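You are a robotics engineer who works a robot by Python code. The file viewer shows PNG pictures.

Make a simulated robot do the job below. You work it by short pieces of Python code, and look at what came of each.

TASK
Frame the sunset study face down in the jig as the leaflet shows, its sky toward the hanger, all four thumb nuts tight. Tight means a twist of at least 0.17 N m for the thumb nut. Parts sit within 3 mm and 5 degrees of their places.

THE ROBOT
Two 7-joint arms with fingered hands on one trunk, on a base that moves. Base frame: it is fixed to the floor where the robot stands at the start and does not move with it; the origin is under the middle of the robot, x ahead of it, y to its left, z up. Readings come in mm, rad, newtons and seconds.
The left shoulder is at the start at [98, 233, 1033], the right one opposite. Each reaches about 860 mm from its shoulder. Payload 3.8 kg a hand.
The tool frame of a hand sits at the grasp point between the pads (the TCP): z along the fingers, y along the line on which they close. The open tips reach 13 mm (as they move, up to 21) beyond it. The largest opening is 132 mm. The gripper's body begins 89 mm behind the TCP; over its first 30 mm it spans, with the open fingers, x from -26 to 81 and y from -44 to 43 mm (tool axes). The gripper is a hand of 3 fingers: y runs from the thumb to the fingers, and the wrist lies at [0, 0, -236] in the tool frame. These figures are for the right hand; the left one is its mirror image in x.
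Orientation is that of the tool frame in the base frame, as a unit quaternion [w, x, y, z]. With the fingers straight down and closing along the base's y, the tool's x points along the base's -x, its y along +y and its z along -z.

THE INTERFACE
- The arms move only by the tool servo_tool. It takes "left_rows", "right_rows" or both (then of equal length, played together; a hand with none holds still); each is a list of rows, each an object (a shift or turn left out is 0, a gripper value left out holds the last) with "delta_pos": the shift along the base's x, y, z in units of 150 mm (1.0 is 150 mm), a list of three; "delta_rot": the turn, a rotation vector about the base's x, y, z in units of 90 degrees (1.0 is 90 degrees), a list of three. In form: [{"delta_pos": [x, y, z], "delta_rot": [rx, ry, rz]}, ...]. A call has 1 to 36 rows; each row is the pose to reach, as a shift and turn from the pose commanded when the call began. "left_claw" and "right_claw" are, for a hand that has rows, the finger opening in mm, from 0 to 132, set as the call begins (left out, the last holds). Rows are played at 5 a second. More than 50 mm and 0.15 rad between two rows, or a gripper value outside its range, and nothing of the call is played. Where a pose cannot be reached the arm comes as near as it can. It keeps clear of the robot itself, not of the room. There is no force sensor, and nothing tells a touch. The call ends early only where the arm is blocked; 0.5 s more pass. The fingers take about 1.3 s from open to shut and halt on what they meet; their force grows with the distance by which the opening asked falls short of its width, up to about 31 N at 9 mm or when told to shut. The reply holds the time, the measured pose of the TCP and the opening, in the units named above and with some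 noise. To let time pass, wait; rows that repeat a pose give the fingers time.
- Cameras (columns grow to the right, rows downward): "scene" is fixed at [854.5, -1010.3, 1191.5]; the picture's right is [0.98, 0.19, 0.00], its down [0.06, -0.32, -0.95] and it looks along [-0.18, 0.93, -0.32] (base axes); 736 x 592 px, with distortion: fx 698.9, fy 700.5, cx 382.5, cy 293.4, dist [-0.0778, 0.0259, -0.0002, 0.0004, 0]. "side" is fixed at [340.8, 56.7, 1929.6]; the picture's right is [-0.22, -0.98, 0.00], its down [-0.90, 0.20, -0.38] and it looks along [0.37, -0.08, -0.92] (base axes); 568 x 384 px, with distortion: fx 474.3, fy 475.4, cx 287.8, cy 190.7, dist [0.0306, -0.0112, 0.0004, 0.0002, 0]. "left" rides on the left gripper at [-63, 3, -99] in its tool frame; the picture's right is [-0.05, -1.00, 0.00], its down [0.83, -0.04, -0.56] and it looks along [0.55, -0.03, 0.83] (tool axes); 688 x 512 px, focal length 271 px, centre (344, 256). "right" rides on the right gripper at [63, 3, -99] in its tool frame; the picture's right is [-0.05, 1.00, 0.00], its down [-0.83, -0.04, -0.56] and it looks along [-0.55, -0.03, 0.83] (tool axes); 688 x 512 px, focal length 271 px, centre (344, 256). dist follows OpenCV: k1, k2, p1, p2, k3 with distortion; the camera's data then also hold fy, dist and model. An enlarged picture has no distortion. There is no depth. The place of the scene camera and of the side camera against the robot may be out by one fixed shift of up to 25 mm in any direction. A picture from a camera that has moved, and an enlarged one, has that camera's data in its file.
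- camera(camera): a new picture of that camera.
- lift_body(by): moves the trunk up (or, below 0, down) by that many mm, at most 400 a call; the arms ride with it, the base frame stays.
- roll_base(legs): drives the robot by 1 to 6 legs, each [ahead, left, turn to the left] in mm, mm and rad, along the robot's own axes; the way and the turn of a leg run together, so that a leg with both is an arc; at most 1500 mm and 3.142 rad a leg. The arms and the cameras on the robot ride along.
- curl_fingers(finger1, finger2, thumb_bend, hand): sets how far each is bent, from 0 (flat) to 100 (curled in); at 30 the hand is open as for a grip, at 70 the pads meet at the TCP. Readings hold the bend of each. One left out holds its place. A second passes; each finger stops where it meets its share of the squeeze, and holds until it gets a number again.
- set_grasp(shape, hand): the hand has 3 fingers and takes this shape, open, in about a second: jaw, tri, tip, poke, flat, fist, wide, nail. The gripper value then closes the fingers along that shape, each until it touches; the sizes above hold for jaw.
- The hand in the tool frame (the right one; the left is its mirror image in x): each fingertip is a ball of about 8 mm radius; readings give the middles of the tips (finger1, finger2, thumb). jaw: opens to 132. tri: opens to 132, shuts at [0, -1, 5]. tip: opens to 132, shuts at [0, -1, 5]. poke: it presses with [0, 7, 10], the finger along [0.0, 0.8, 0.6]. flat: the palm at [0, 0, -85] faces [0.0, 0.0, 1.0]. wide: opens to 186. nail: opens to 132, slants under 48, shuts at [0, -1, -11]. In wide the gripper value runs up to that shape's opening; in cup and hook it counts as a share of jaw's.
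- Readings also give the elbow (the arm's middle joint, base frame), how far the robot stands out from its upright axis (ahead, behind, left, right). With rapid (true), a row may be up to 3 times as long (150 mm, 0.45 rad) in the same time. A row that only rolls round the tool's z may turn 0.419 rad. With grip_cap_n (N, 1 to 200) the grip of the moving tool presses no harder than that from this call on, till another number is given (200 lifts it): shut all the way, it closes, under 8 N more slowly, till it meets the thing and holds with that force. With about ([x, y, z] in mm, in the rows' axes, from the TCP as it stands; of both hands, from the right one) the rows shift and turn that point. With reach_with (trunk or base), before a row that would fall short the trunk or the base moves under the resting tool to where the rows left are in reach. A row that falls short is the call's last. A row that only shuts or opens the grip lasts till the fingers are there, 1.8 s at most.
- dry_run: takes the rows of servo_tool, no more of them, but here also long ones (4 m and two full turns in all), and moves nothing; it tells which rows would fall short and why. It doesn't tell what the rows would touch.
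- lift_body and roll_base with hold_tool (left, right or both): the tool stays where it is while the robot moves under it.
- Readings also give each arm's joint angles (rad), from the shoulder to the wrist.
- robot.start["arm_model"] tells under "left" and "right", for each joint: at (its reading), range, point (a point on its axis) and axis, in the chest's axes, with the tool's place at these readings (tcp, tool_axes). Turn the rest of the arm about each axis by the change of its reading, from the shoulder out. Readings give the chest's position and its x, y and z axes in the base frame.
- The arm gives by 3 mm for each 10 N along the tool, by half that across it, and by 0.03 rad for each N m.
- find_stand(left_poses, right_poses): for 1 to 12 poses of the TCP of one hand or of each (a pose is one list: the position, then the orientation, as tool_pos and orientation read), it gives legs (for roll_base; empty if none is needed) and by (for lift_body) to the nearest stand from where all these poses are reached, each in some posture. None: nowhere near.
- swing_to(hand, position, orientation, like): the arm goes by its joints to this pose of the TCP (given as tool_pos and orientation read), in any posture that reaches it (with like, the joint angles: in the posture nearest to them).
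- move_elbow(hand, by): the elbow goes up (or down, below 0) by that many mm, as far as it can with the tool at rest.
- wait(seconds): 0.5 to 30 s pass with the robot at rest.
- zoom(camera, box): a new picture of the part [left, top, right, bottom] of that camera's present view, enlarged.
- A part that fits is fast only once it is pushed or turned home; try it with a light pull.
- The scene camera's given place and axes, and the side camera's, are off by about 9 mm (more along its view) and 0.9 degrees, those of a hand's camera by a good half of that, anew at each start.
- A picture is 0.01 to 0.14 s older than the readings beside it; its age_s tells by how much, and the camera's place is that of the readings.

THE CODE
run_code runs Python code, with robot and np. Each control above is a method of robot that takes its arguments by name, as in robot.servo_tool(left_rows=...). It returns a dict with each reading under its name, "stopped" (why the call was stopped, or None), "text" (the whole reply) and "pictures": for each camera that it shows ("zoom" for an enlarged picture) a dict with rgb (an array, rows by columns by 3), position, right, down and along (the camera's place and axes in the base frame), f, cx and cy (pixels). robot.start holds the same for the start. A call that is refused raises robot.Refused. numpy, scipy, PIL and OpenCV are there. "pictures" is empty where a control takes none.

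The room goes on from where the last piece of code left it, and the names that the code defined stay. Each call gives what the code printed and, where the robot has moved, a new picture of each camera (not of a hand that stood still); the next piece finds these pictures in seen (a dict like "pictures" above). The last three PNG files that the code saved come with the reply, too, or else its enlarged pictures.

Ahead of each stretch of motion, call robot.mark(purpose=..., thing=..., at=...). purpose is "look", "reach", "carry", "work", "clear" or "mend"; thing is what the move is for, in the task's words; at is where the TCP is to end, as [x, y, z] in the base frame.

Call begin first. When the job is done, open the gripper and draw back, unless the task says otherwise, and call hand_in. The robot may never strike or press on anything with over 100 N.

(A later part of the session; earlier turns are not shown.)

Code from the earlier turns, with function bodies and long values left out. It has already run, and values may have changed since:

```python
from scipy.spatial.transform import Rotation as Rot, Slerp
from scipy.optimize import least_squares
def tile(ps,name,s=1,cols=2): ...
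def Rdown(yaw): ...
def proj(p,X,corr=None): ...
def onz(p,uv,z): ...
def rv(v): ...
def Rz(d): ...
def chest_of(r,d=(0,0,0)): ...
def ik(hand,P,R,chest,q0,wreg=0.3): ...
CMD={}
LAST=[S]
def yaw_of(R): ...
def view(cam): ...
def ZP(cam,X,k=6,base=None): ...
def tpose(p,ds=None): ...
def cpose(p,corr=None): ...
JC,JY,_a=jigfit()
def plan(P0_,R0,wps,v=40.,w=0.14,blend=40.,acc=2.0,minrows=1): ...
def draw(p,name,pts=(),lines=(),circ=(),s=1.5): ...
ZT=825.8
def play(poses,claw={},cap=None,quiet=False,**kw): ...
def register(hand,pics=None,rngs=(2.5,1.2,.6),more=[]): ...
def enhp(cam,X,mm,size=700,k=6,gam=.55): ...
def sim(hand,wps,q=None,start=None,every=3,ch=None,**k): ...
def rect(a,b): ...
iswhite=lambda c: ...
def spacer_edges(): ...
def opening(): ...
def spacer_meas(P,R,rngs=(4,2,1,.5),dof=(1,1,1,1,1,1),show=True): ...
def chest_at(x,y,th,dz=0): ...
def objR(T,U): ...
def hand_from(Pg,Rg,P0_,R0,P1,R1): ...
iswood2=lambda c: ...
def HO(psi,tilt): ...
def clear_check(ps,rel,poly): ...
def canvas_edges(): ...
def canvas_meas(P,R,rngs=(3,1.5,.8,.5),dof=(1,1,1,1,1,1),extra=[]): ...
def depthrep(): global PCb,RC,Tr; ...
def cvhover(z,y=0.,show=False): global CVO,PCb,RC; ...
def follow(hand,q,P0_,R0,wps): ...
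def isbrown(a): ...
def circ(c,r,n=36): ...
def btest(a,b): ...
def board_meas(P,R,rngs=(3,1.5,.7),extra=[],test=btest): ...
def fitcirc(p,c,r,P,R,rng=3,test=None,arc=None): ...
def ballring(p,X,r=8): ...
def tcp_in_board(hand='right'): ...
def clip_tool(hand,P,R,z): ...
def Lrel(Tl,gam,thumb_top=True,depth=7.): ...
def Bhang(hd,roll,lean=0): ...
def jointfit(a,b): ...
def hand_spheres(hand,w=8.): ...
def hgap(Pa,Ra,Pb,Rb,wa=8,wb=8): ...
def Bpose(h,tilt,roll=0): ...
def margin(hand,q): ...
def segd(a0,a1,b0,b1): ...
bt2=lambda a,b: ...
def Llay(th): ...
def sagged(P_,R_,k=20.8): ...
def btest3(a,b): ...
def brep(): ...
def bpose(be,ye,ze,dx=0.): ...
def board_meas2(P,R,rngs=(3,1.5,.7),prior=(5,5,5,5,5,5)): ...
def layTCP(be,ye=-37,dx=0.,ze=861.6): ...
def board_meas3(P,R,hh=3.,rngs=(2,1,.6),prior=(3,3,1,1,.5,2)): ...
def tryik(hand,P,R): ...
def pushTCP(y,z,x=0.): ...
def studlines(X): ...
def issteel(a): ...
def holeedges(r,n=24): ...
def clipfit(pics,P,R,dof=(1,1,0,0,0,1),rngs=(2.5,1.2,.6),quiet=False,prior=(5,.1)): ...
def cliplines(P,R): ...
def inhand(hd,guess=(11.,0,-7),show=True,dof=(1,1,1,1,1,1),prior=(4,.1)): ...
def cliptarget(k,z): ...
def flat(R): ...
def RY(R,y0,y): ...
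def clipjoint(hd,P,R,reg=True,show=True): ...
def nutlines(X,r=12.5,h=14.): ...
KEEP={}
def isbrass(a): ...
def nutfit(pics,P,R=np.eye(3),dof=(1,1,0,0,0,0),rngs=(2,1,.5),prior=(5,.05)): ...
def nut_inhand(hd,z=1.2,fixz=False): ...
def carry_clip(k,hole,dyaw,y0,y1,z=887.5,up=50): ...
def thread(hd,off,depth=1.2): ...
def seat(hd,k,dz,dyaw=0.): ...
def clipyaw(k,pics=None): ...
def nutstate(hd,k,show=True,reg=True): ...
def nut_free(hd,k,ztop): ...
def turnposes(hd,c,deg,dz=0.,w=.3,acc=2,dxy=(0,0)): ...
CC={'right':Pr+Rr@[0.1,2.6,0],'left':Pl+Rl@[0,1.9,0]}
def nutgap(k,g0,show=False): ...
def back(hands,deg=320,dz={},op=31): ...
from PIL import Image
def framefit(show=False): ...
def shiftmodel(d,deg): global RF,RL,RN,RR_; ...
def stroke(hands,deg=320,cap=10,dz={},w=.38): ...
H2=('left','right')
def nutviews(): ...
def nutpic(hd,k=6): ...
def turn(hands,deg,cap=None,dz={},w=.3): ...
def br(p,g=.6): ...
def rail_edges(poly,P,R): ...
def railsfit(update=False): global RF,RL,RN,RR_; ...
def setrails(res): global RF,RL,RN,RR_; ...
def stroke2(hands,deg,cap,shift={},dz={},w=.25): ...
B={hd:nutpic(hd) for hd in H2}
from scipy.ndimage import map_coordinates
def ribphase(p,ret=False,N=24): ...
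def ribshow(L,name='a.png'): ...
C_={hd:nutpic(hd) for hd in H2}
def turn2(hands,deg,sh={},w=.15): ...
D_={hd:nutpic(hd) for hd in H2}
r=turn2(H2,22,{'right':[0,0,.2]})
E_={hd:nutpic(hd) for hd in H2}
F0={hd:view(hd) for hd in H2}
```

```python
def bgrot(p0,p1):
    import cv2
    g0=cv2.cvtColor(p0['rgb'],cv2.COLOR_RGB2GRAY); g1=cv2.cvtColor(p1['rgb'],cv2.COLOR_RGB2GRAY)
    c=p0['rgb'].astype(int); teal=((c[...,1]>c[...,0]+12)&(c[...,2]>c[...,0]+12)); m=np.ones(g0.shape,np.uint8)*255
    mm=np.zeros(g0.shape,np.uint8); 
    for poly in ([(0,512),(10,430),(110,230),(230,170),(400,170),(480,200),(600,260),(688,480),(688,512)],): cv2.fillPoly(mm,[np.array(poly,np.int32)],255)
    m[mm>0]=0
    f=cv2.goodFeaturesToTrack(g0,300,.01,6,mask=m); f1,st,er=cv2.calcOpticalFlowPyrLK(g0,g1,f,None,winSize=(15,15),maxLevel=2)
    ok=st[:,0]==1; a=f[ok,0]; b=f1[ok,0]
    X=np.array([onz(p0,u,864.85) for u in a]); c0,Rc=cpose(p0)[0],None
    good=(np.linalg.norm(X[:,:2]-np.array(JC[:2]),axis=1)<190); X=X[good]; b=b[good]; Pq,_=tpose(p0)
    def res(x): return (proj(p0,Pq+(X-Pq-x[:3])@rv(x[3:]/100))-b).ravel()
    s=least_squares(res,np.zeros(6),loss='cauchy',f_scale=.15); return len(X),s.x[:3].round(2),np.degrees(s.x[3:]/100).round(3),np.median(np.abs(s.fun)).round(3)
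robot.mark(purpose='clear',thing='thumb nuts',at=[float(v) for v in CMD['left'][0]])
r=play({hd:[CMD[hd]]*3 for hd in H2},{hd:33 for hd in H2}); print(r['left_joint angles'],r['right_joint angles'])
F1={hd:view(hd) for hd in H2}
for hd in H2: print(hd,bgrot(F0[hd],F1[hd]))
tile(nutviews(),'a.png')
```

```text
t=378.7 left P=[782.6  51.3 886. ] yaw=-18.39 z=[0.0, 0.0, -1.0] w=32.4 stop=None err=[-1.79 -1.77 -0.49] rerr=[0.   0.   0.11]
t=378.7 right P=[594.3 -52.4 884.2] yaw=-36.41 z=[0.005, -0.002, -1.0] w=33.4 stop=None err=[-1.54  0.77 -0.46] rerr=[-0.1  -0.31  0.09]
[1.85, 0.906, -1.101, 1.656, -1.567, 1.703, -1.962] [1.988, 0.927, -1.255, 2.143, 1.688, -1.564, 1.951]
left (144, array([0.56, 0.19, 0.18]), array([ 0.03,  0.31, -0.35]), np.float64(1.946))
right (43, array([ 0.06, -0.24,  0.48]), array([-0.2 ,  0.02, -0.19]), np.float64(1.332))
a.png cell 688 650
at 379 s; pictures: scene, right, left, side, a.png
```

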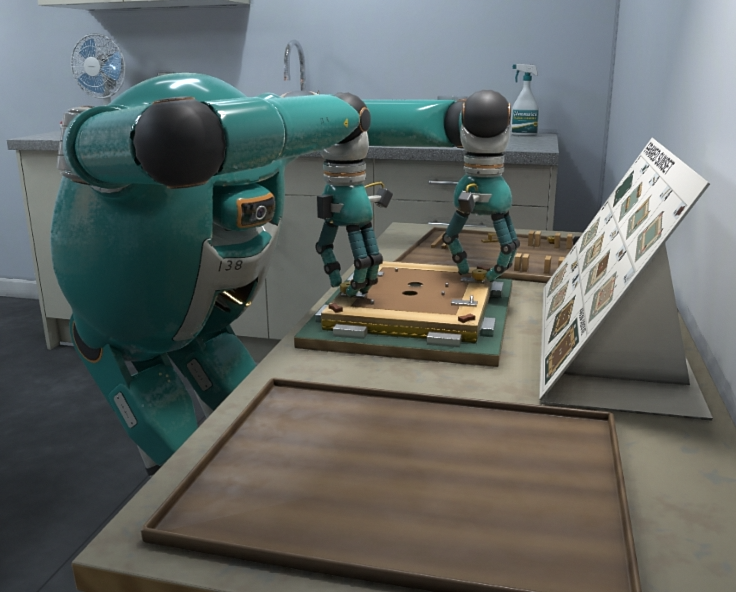

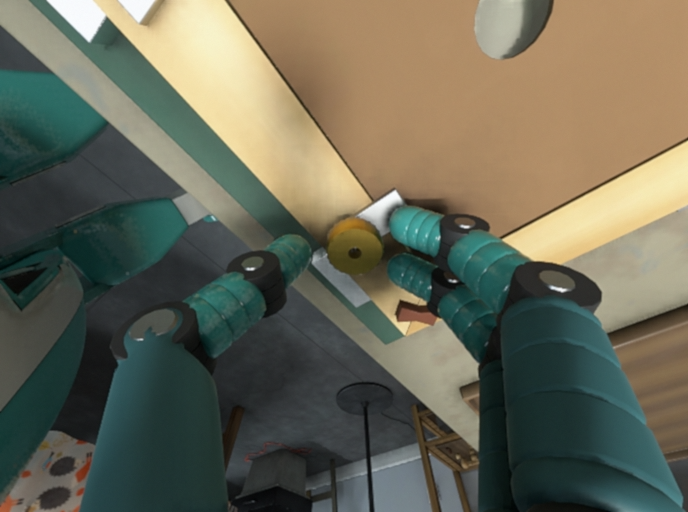

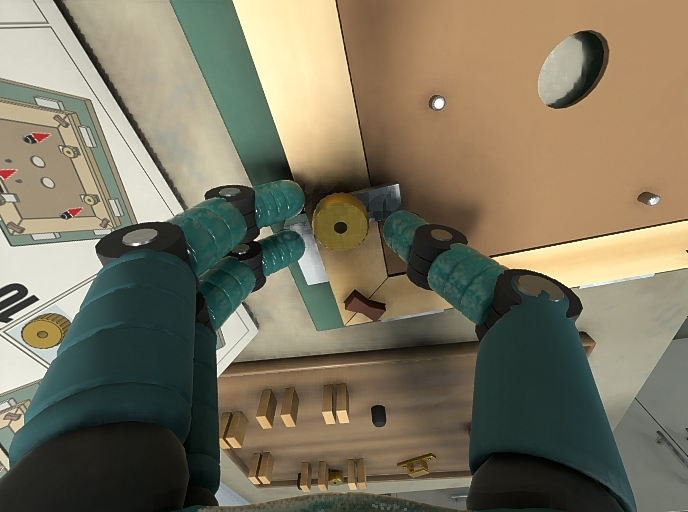

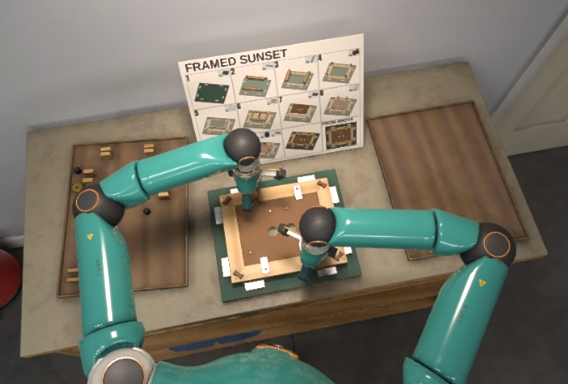

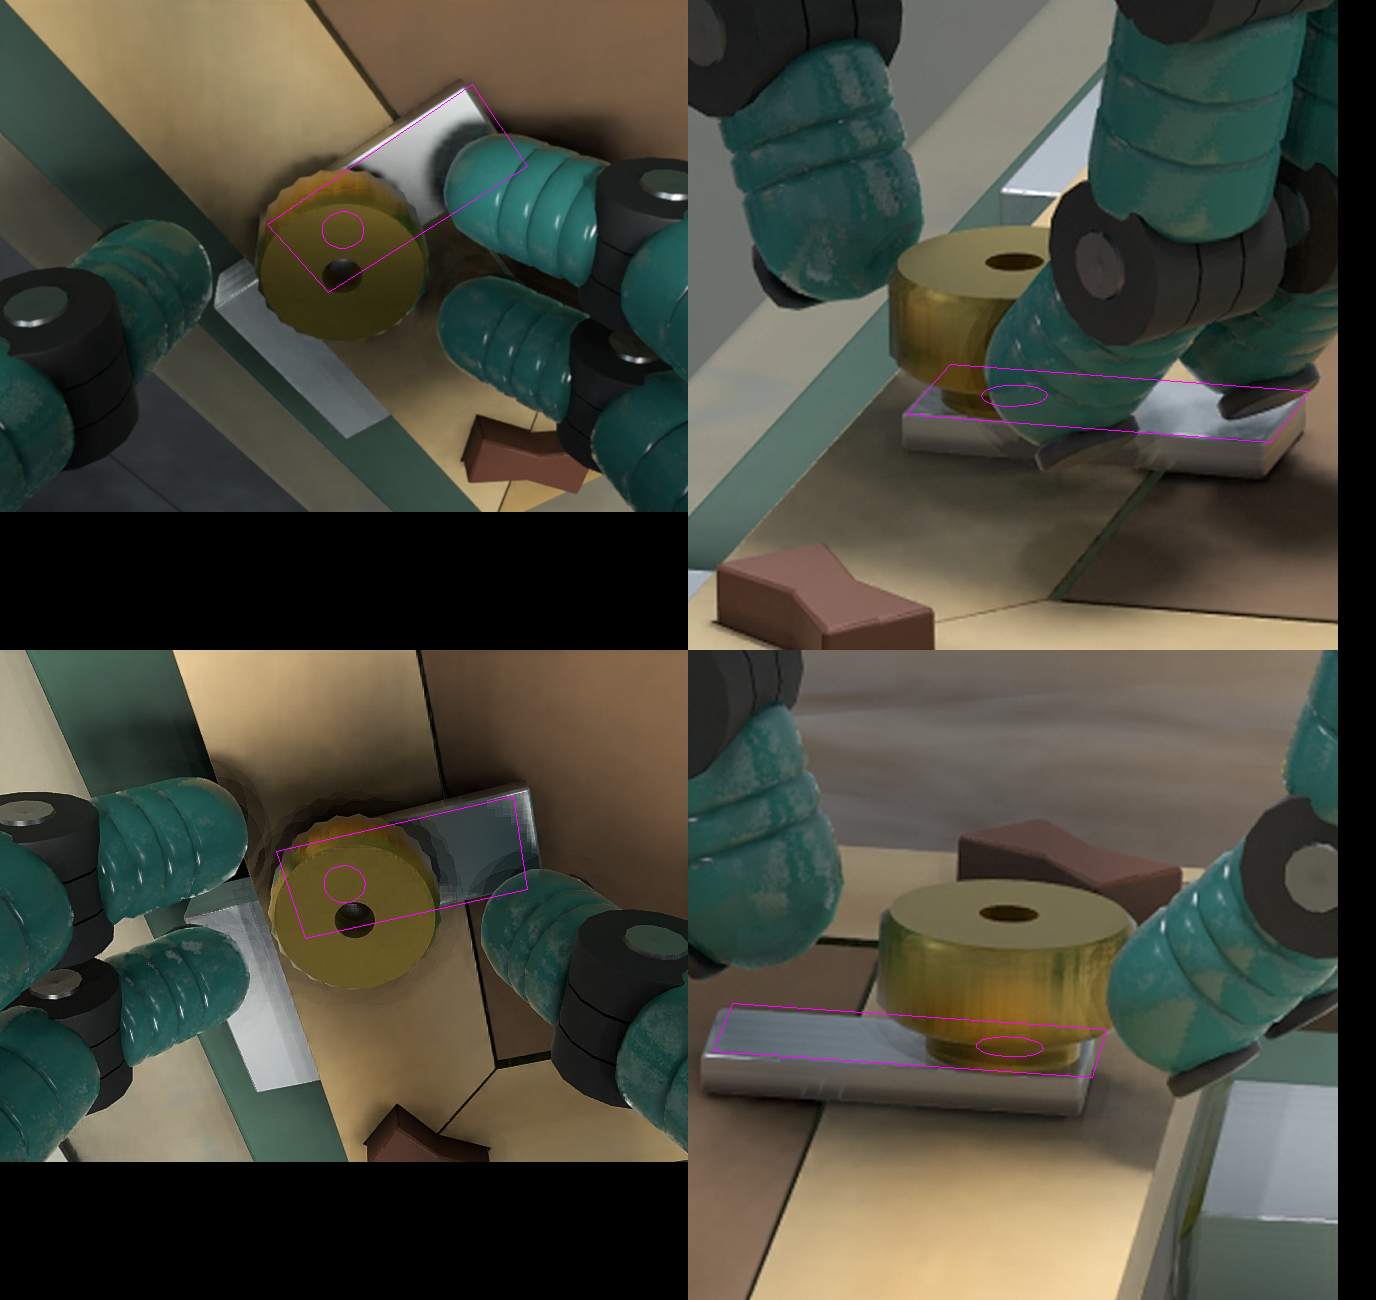

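```python
register('left')
ims=[]
for X in ([708,387,835],[905,480,835]):
    for cam in('scene','side','left'):
        p=enhp(cam,X,60,520,6,.6); ims.append(p['rgb'])
Image.fromarray(np.vstack([np.hstack(ims[:3]),np.hstack(ims[3:])])).save('a.png')
Image.fromarray(br(ZP('side',[800,420,830],3))).resize((1420,960)).save('b.png')
```

```text
fit left:24/0.02 left:43/0.02 left:8/0.13 left:62/0.11 left:23/0.04 left:2/0.45 left:16/0.02 left:46/0.05 left:13/0.22 x [ 1.94 -0.27 -0.42 -0.41  0.77  0.67]
at 379 s; pictures: a.png, b.png
```

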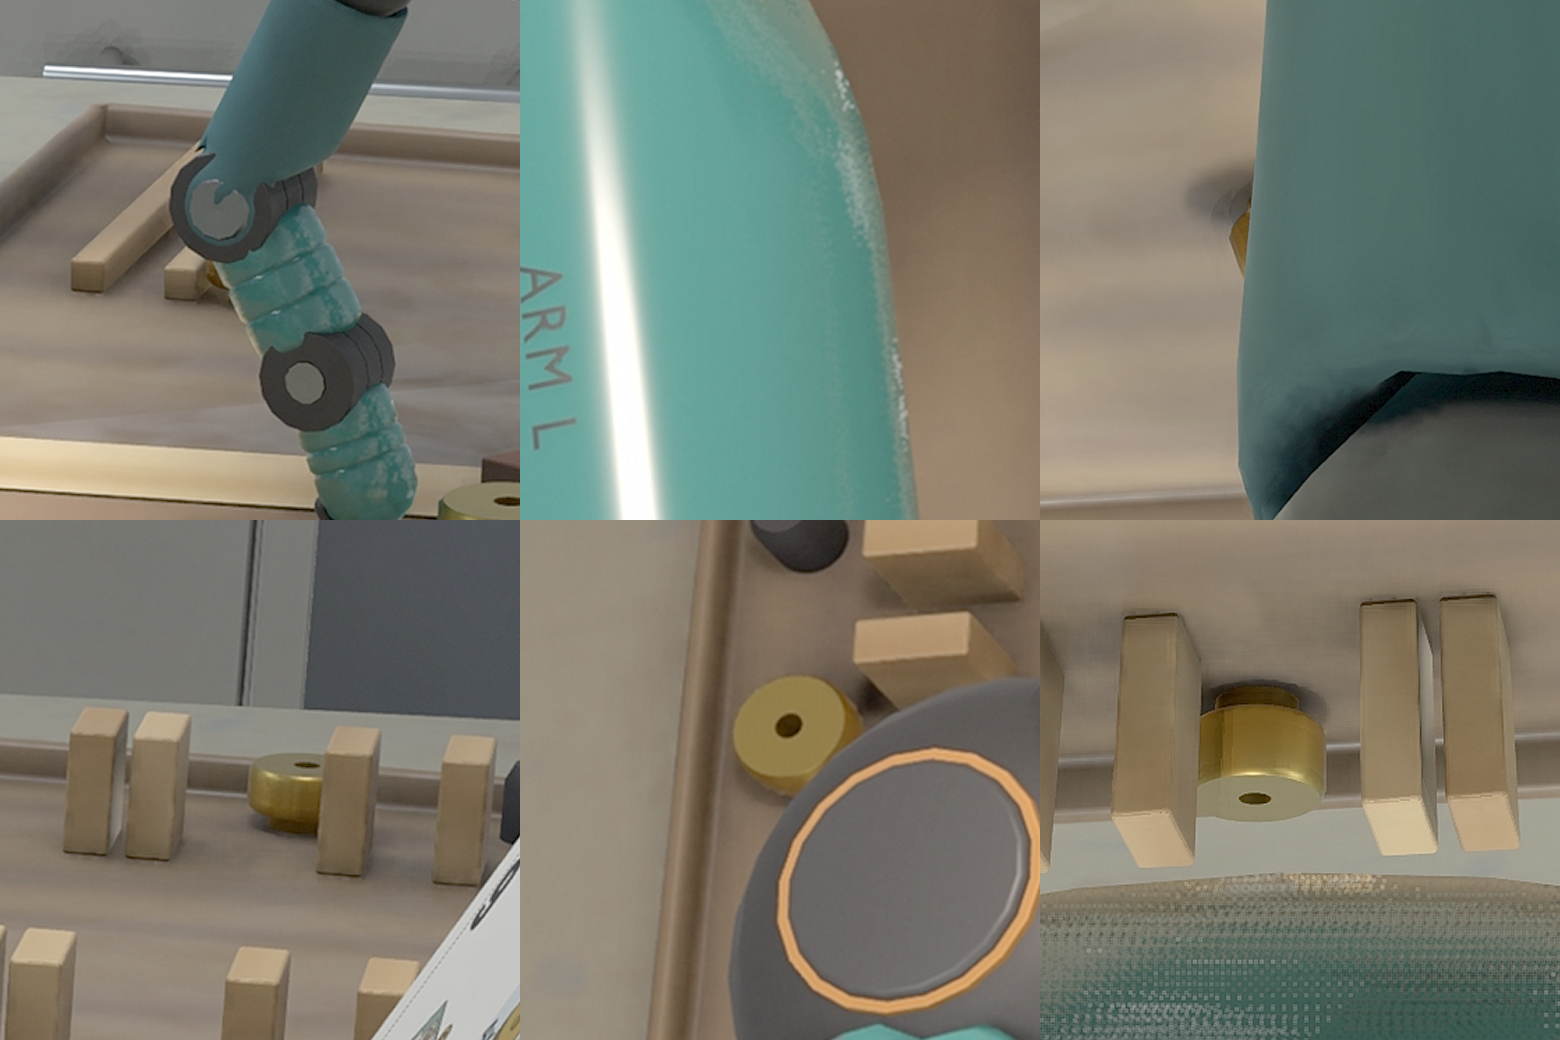

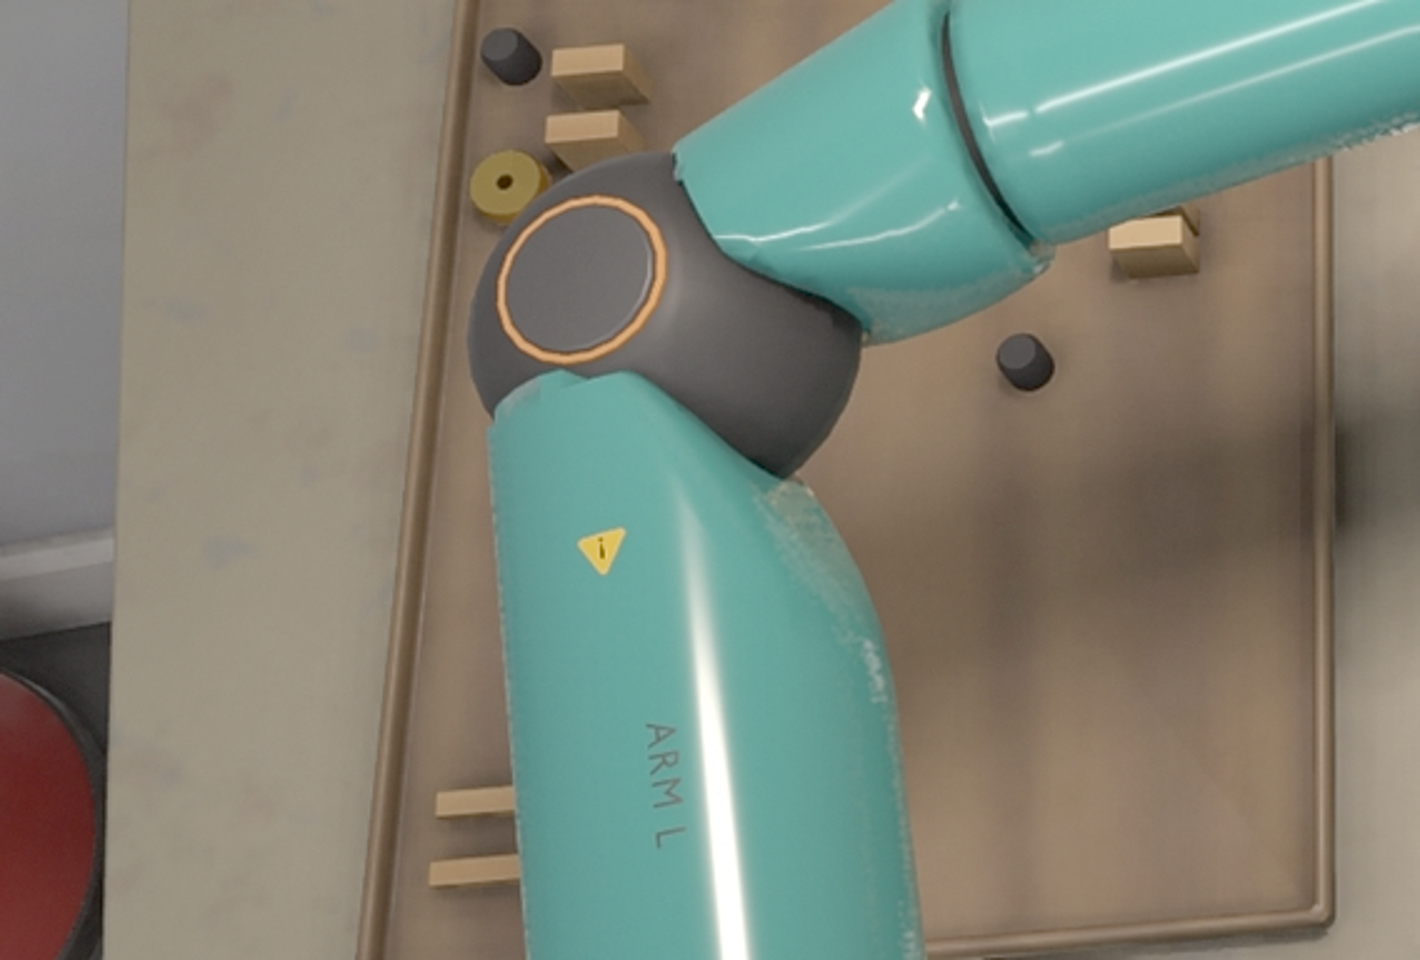

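```python
print({k:[(p['cam'],p['rgb'].shape) for p in v] for k,v in KEEP.items() if isinstance(v,(list,tuple))})
def ortho(p,c,z,half=70,s=8):
    xs=np.arange(-half*s,half*s)/s; G=np.stack(np.broadcast_arrays(c[0]-xs[:,None],c[1]-xs[None,:],z),-1)
    uv=proj(p,G.reshape(-1,3)); im=np.stack([map_coordinates(p['rgb'][...,k].astype(float),[uv[:,1],uv[:,0]],order=1) for k in range(3)],-1).reshape(len(xs),len(xs),3)
    im=Image.fromarray((255*(im/255)**.7).astype(np.uint8)); from PIL import ImageDraw; d=ImageDraw.Draw(im)
    for v in range(int(np.ceil((c[0]-half)/10))*10,int(c[0]+half),10): y=(c[0]-v+half)*s; d.line([(0,y),(12,y)],fill=(255,0,255)); d.text((14,y-5),str(v),fill=(255,255,0))
    for v in range(int(np.ceil((c[1]-half)/10))*10,int(c[1]+half),10): x=(c[1]-v+half)*s; d.line([(x,0),(x,12)],fill=(255,0,255)); d.text((x-8,14),str(v),fill=(255,255,0))
    return np.array(im)
tile([KEEP[k][i] for k in('posts','n3') for i in(0,1)],'a.png')
```

```text
{'hang': [('scene', (700, 700, 3)), ('side', (700, 700, 3))], 'b1': [('scene', (700, 700, 3)), ('side', (700, 700, 3))], 'n2': [('scene', (700, 700, 3)), ('side', (700, 700, 3))], 'n3': [('scene', (700, 700, 3)), ('side', (700, 700, 3))], 'posts': [('scene', (700, 700, 3)), ('side', (700, 700, 3))]}
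a.png cell 700 700
at 379 s; pictures: a.png
```

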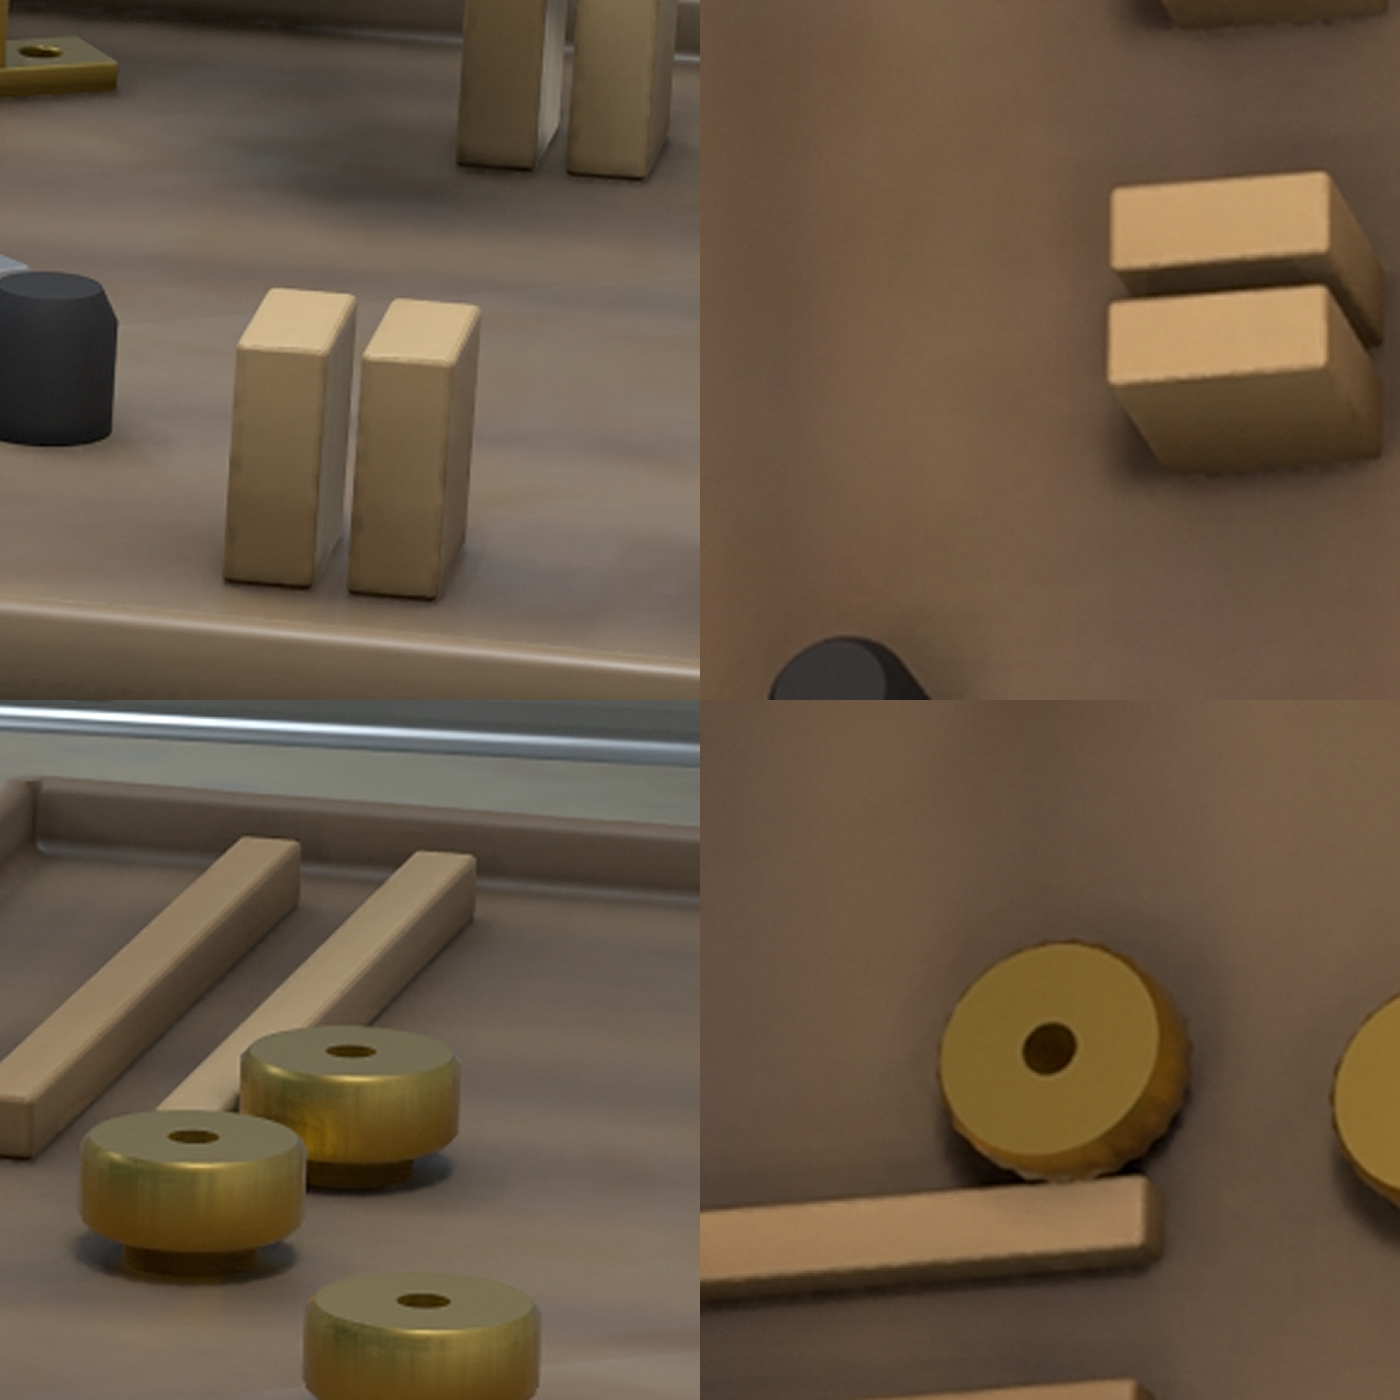

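```python
N3,_=nutfit(KEEP['n3'],np.array([708,387,839.8]),dof=(1,1,0,0,0,0),rngs=(4,2,1,.5)); print('n3',N3)
p=KEEP['n3'][1]
for u in ((1140-700,1177-700),(1144-700,1247-700),(702-700,1211-700),(702-700,1281-700),(1135-700,1380-700)): print('stick',onz(p,u,ZT+7.5).round(1))
pa=enhp('side',[905,480,835],60,700,6,1.); pb=enhp('scene',[905,480,835],60,700,6,1.); pc=enhp('left',[905,480,835],60,700,6,1.)
x0=onz(pa,np.array([790-520,725-520])*700/520,839.8); print(x0)
N4,_=nutfit([pa,pb],x0,dof=(1,1,0,0,0,0),rngs=(3,1.5,1,.5)); print('n4',N4)
N4b,_=nutfit([pa,pb],N4,dof=(1,1,1,0,0,0),rngs=(1,.5)); print('n4',N4b)
pz=ZP('side',[925,465,845],6)
Image.fromarray(ortho(pz,(925,465),855.8,70,8)).save('a.png')
tile([draw(q,None,lines=nutlines(N4),s=1) for q in(pa,pb)],'b.png')
```

```text
fit scene:51/0.10 side:64/0.09
n3 [708.21 387.02 839.8 ]
stick [694.3 380.6 833.3]
stick [686.5 380.8 833.3]
stick [700.6 426.6 833.3]
stick [692.9 427.1 833.3]
stick [672.3 383.  833.3]
[914.84 475.54 839.8 ]
fit side:64/0.06 scene:24/0.14
n4 [914.66 475.77 839.8 ]
fit side:64/0.06 scene:24/0.07
n4 [914.61 475.73 839.89]
b.png cell 700 700
at 379 s; pictures: a.png, b.png
```

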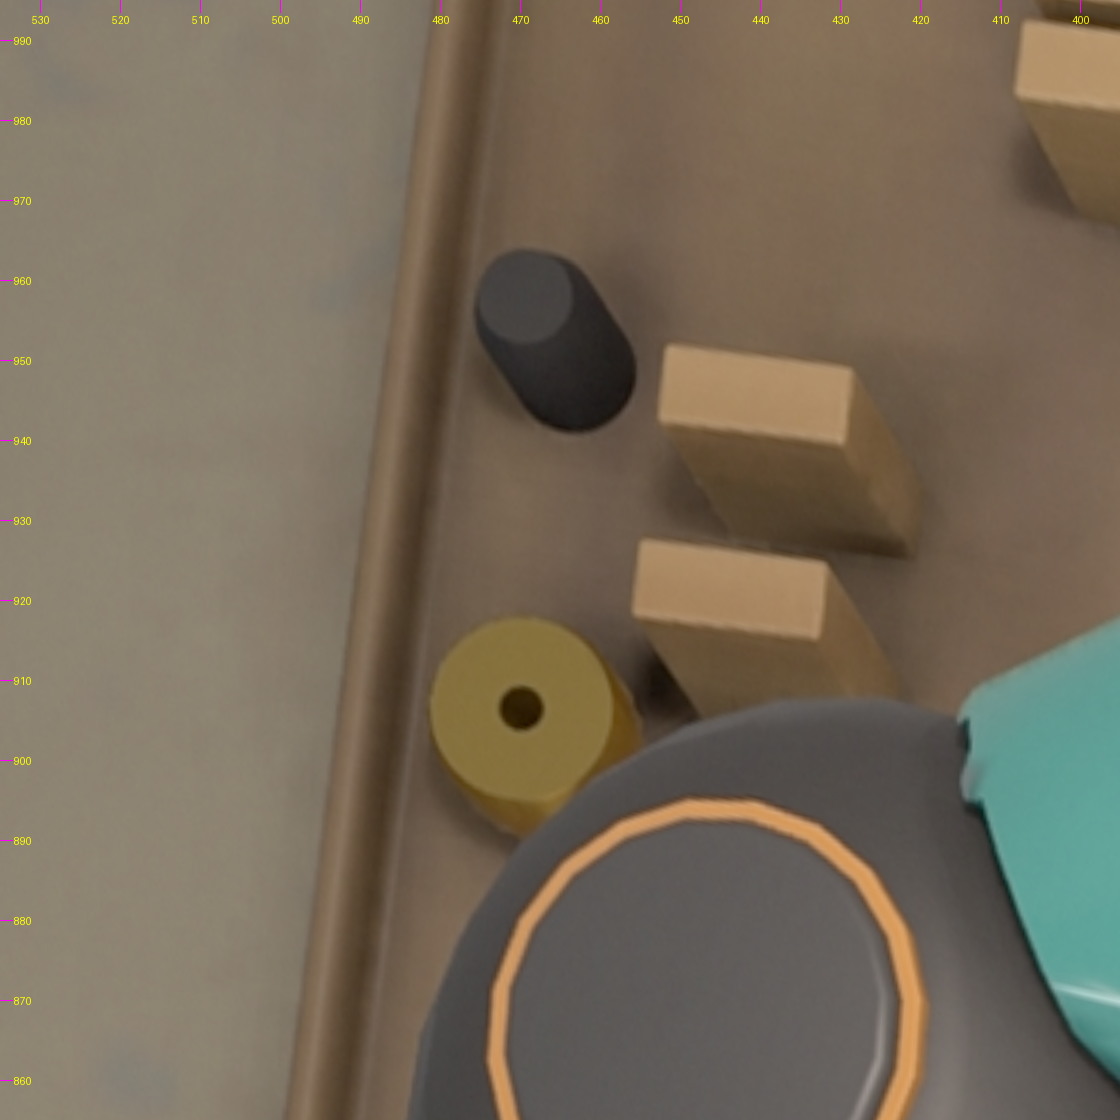

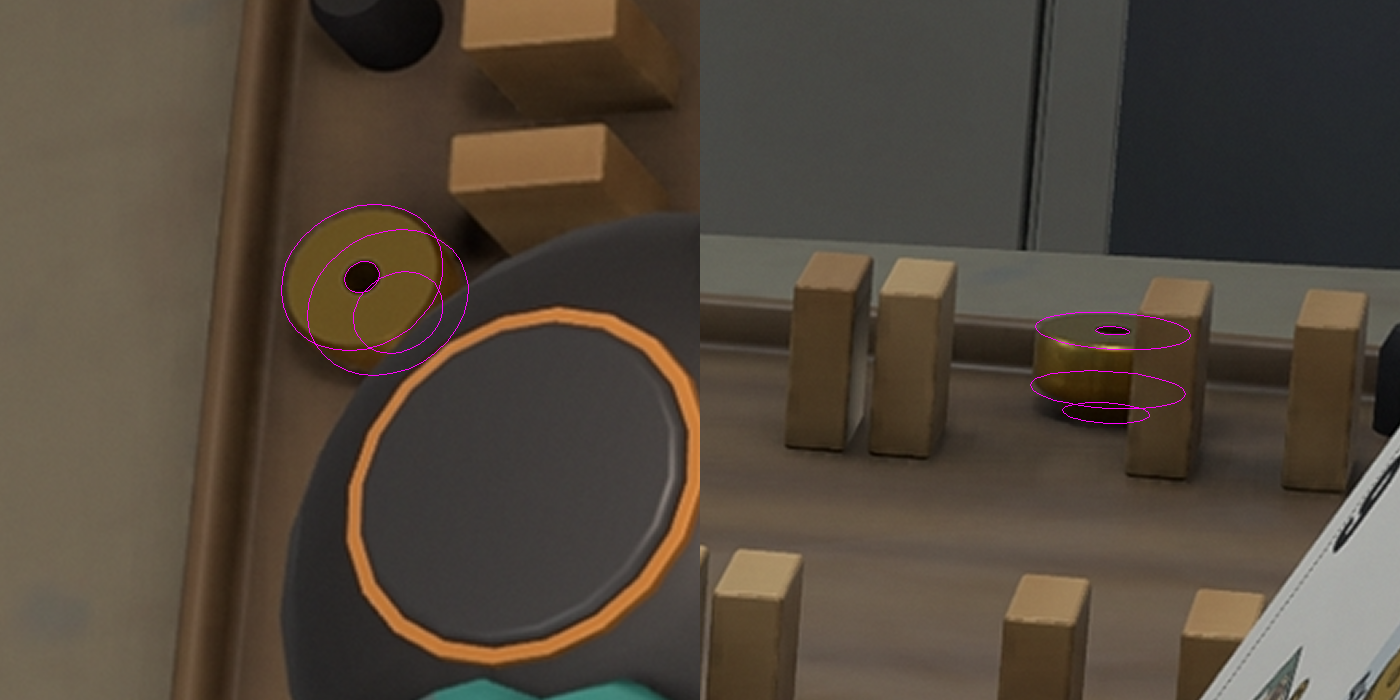

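```python
ch=chest_of(LAST[0]); ql=np.array(LAST[0]['left_joint angles']); qr=np.array(LAST[0]['right_joint angles'])
def qat(hd,P,yaw,q0=None):
    q0=(ql if hd=='left' else qr).copy() if q0 is None else q0.copy(); out=[]
    for q7 in(-2.4,0,2.4):
        q0[6]=q7; q,e=ik(hd,np.array(P,float),Rdown(yaw),ch,q0,wreg=1)
        if e<3 and not any(abs(q[6]-o[6])<.2 for o in out): out.append(q.round(2))
    return out
for nm,hd,P,y in(('n3','left',[708,389,841],268),('FR','left',[783,-58,887],200),('FR','right',[783,-58,887],230),('NL','left',[601,55,887],200),('n4','left',[915,476,841],173),('b2','left',[965,474,843],-29),('b1','left',[816,313,843],180),('park','right',[720,-230,1010],230)):
    print(nm,hd,y,qat(hd,P,y))
print(robot.start['arm_model']['left'])
```

```text
n3 left 268 [array([ 1.63,  2.05, -1.38,  2.31, -1.44,  1.21,  2.53])]
FR left 200 [array([ 1.95,  0.57, -1.12,  1.27, -1.64,  1.72,  1.81])]
FR right 230 [array([ 2.24,  0.62, -1.64,  1.27,  1.9 , -1.4 ,  3.  ])]
NL left 200 [array([ 1.94,  0.86, -1.17,  2.21, -1.47,  1.64,  2.48])]
n4 left 173 [array([ 1.51,  1.65, -1.19,  1.32, -1.37,  1.41,  0.26])]
b2 left -29 [array([ 1.55,  1.46, -1.11,  0.98, -1.47,  1.52,  2.88])]
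b1 left 180 [array([ 1.59,  1.62, -1.17,  1.91, -1.46,  1.42,  1.03])]
park right 230 [array([ 2.15,  1.07, -1.25,  1.44,  1.8 , -1.79,  2.81])]
{'at': [2.23297, 1.3542, -1.11579, 1.4104, -1.3439, 2.00992, -0.92921], 'range': [[-1.15192, 2.96706], [-0.40143, 2.56563], [-2.56563, 2.56563], [0.03491, 2.51327], [-2.86234, 2.86234], [-2.00713, 2.00713], [-3.00197, 3.00197]], 'point': [[20.0, 173.9, 0.0], [36.1, 233.2, 31.5], [73.8, 304.8, 84.4], [171.9, 452.3, 227.3], [220.1, 425.5, 310.4], [301.7, 316.0, 459.7], [330.0, 316.0, 412.5]], 'axis': [[0.0, -0.9553, -0.2955], [-0.6148, -0.2331, 0.7534], [-0.3895, -0.741, -0.5471], [0.8536, -0.0674, -0.5165], [-0.4035, 0.5413, -0.7377], [0.513, 0.8015, 0.3075], [-0.5142, 0.0, 0.8577]], 'slides': [False, False, False, False, False, False, False], 'tcp': [423.3, 316.0, 257.0], 'tool_axes': [[-0.8577, -0.0004, -0.5142], [-0.0003, 1.0, -0.0003], [0.5142, 0.0, -0.8577]]}
at 379 s; pictures: none, as the robot has not moved
```

```python
def roll_wps(P0,y0,pts,y1,f0=0.,f1=1.,n=8):
    """polyline pts (after P0) with yaw spread between length fractions f0..f1"""
    Q=[np.array(P0,float)]+[np.array(p,float) for p in pts]; L=np.concatenate([[0],np.cumsum([np.linalg.norm(b-a) for a,b in zip(Q,Q[1:])])]); return Q,L
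def rollplan(hd,pts,y0,y1,s0=20.,s1=10.,v=35.,w=.3,blend=40.,Rend=None):
    P0_,R0=CMD[hd]; base=plan(P0_,R0,[(p,R0) for p in pts],v=2.,blend=blend,acc=0)
    X=np.array([P0_]+[b[0] for b in base]); S=np.concatenate([[0],np.cumsum(np.linalg.norm(np.diff(X,axis=0),axis=1))])
    f=np.clip((S-s0)/(S[-1]-s0-s1),0,1); e=.15; g=np.where(f<e,f*f/(2*e),np.where(f>1-e,(1-e)-(1-f)**2/(2*e),f-e/2))/(1-e); Y=(y1-y0)*g
    vv=np.minimum(v,6+.9*np.minimum(S[1:],S[-1]-S[:-1]))
    cost=np.maximum(np.diff(S)/vv,np.radians(np.abs(np.diff(Y)))/w)+1e-9; T=np.concatenate([[0],np.cumsum(cost)]); N=int(np.ceil(T[-1])); out=[]
    dR=np.zeros(3) if Rend is None else Rot.from_matrix(Rend@(Rz(y1-y0)@R0).T).as_rotvec()
    for t in np.arange(1,N+1)/N*T[-1]:
        out.append((np.array([np.interp(t,T,X[:,k]) for k in range(3)]),rv(dR*np.interp(t,T,g))@Rz(np.interp(t,T,Y))@R0))
    return out
def chk(hd,ps,every=3):
    q=np.array(LAST[0][hd+'_joint angles']); ch=chest_of(LAST[0]); mx=0
    for i,(Pp,Rp) in enumerate(ps):
        q,er=ik(hd,Pp,Rp,ch,q,wreg=3); mx=max(mx,er)
    st=[(np.linalg.norm(b[0]-a[0]),Rot.from_matrix(b[1]@a[1].T).magnitude()) for a,b in zip([CMD[hd]]+ps,ps)]
    print(hd,len(ps),'rows; max step',np.max(st,0).round(2),'end q',q.round(2),'maxerr',round(mx,1))
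Pl,Rl=CMD['left']; Pr,Rr=CMD['right']; yl=yaw_of(Rl); yr=yaw_of(Rr); print(yl,yr)
T3=N3-Rdown(268)@[0,2.,0]; T3[2]=872
pl=rollplan('left',[Pl+[0,0,45],[T3[0],T3[1]-10,925],T3],yl,268,s0=22,s1=15)
pr=rollplan('right',[Pr+[0,0,50],[720,-230,1010]],yr,196,s0=22,s1=0,v=22)
chk('left',pl); chk('right',pr)
N=max(len(pl),len(pr)); print(min(hgap(*pl[min(i,len(pl)-1)],*pr[min(i,len(pr)-1)],33,33)[0] for i in range(N)))
robot.mark(purpose='reach',thing='thumb nut',at=[float(v) for v in T3])
r=play({'left':pl,'right':pr},rapid=True)
ph=ZP('left',N3,4); ps_=enhp('scene',N3-[0,0,5],40,600,10,1.)
Pn,_=nutfit([ps_],N3,dof=(1,0,0,0,0,0)); print('scene',Pn)
Pn,_=nutfit([ph],N3,dof=(1,1,0,0,0,0),rngs=(4,2,1,.5)); Pq,Rq=tpose(ph); print('hand',Pn,'in tool',(Pn-Pq)@Rq,Pq-CMD['left'][0])
tile([draw(q,None,lines=nutlines(Pn),s=1) for q in(ph,ps_)],'a.png')
```

```text
-18.499999999999954 -36.49999999999996
left 21 rows; max step [29.27  0.29] end q [ 1.61  2.08 -1.27  2.31 -1.35  1.28  2.5 ] maxerr 0.0
right 17 rows; max step [20.92  0.3 ] end q [ 1.98  1.01 -0.95  1.43  1.65 -1.95 -2.86] maxerr 0.0
75.7
t=383.4 left P=[707.  388.6 870.7] yaw=-92.18 z=[-0.002, 0.0, -1.0] w=32.4 stop=None err=[-1.28 -0.42 -1.3 ] rerr=[ 0.    0.11 -0.18]
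t=383.4 right P=[ 717.7 -229.1 1009.8] yaw=-164.06 z=[-0.002, 0.004, -1.0] w=33.4 stop=None err=[-2.3  0.9 -0.2] rerr=[ 0.23  0.11 -0.06]
fit scene:48/0.12
scene [708.08 387.02 839.8 ]
fit left:64/0.10
hand [707.48 387.69 839.8 ] in tool [-0.09  2.08 30.77] [-0.6   0.77 -1.43]
a.png cell 688 600
at 383 s; pictures: scene, right, left, side, a.png
```

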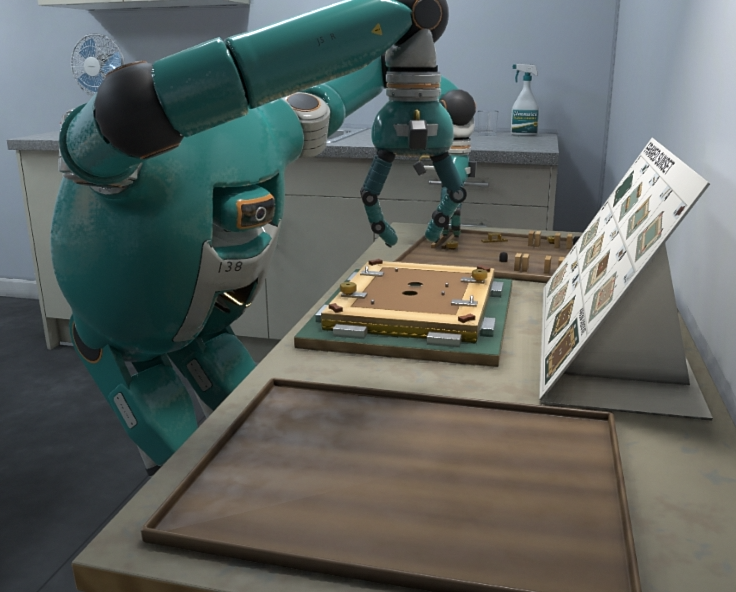

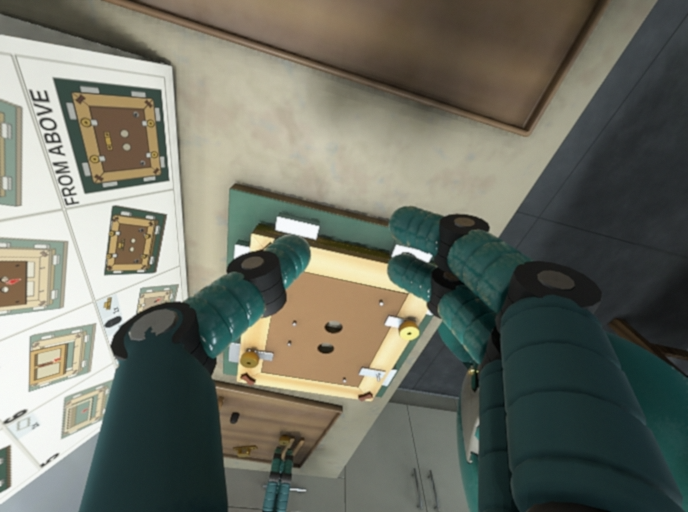

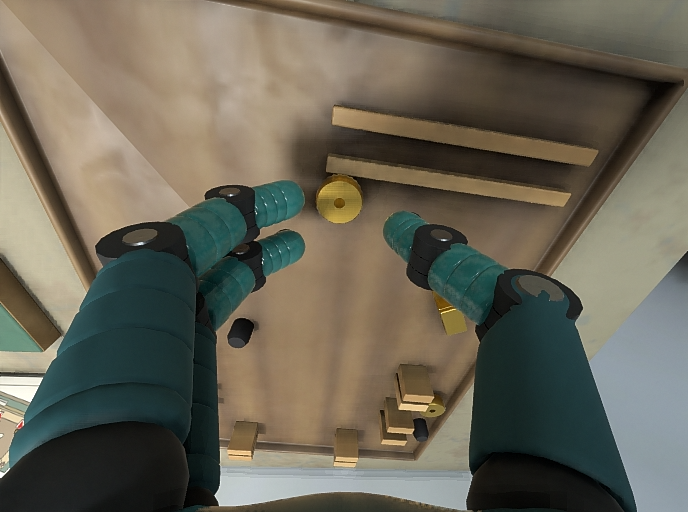

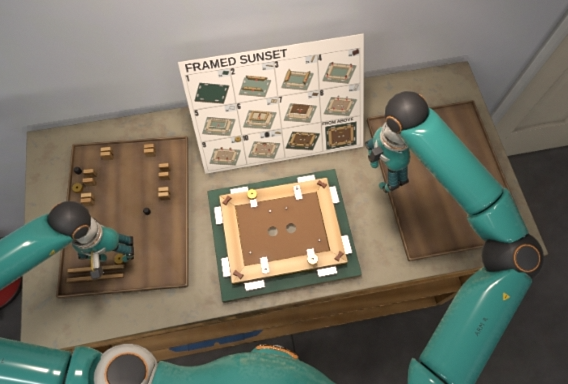

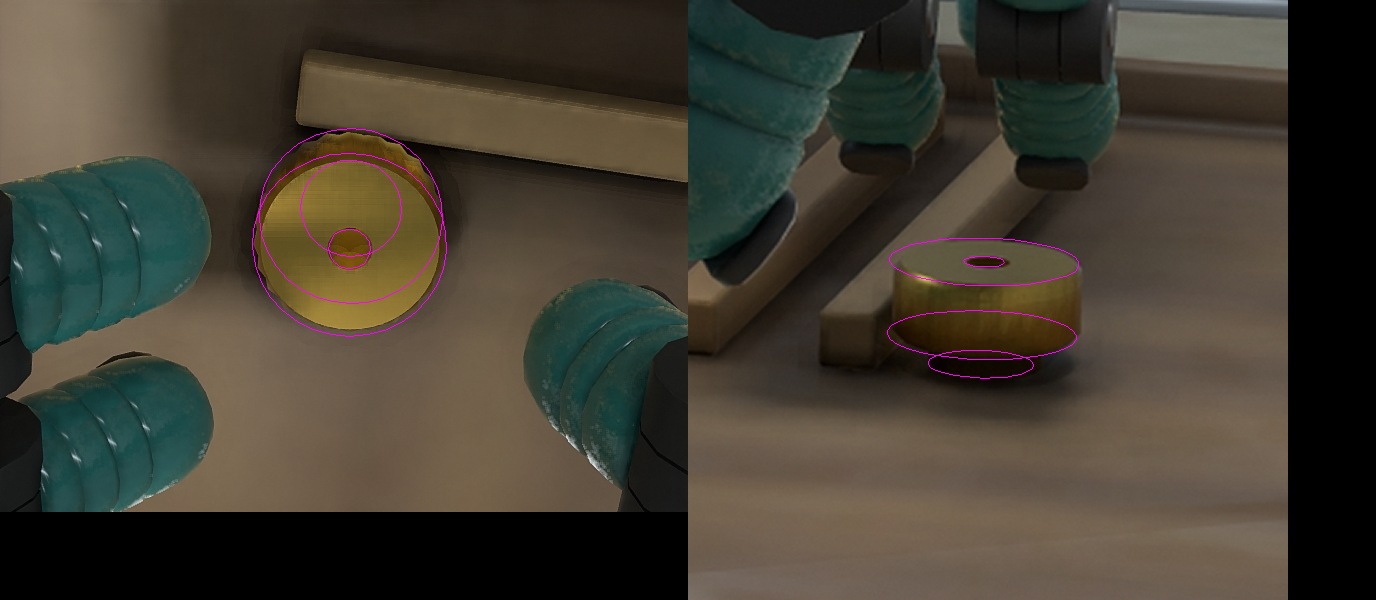

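```python
res,ims=railsfit(); setrails(res)
for k in('NR','FL','NL','FR'): clipyaw(k)
KEEP['corner']=[ZP('side',[915,465,845],6),ZP('scene',[915,465,845],6),ZP('left',[915,465,845],6)]
KEEP['hang2']=[ZP('side',[790,465,835],6),ZP('scene',[790,465,835],6)]
Image.fromarray(ortho(KEEP['corner'][0],(915,465),855.8,70,8)).save('a.png')
Image.fromarray(np.array(Image.fromarray(br(KEEP['corner'][1])).resize((1472,1178),Image.BICUBIC))).save('b.png')
Image.fromarray(np.array(Image.fromarray(br(KEEP['corner'][2])).resize((1376,1024),Image.BICUBIC))).save('c.png')
```

```text
fit side:104/0.08 side:100/0.05 scene:143/0.09 scene:143/0.04
N d [0.63 0.24] jig [-92.22  -0.01] yaw -0.36
fit side:83/0.15 side:88/0.12 scene:170/0.09 scene:153/0.05
F d [-0.73 -0.19] jig [92.19  1.1 ] yaw -0.49
fit side:67/0.05 side:66/0.04 scene:96/0.02 scene:92/0.06 scene:65/0.03 scene:24/0.01
R d [-0.86 -0.2 ] jig [  -0.81 -117.93] yaw 0.06
fit side:81/0.05 side:78/0.04 scene:49/0.03 scene:35/0.02 scene:85/0.03 scene:80/0.03
L d [0.78 0.09] jig [  0.65 118.06] yaw 0.01
{'NL': array([601.73,  55.3 , 879.2 ]), 'NR': array([598.15, -54.64, 879.2 ]), 'FL': array([785.56,  51.42, 879.2 ]), 'FR': array([781.94, -58.52, 879.2 ])}
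fit side:28/0.06
NR off [-1.03 -0.04] yaw -0.69
fit side:34/0.08
FL off [-0.8  -0.92] yaw 0.51
fit side:68/0.22
NL off [-0.54 -0.15] yaw -0.28
fit side:68/0.25
FR off [-1.   -0.75] yaw 0.9
at 383 s; pictures: a.png, b.png, c.png
```

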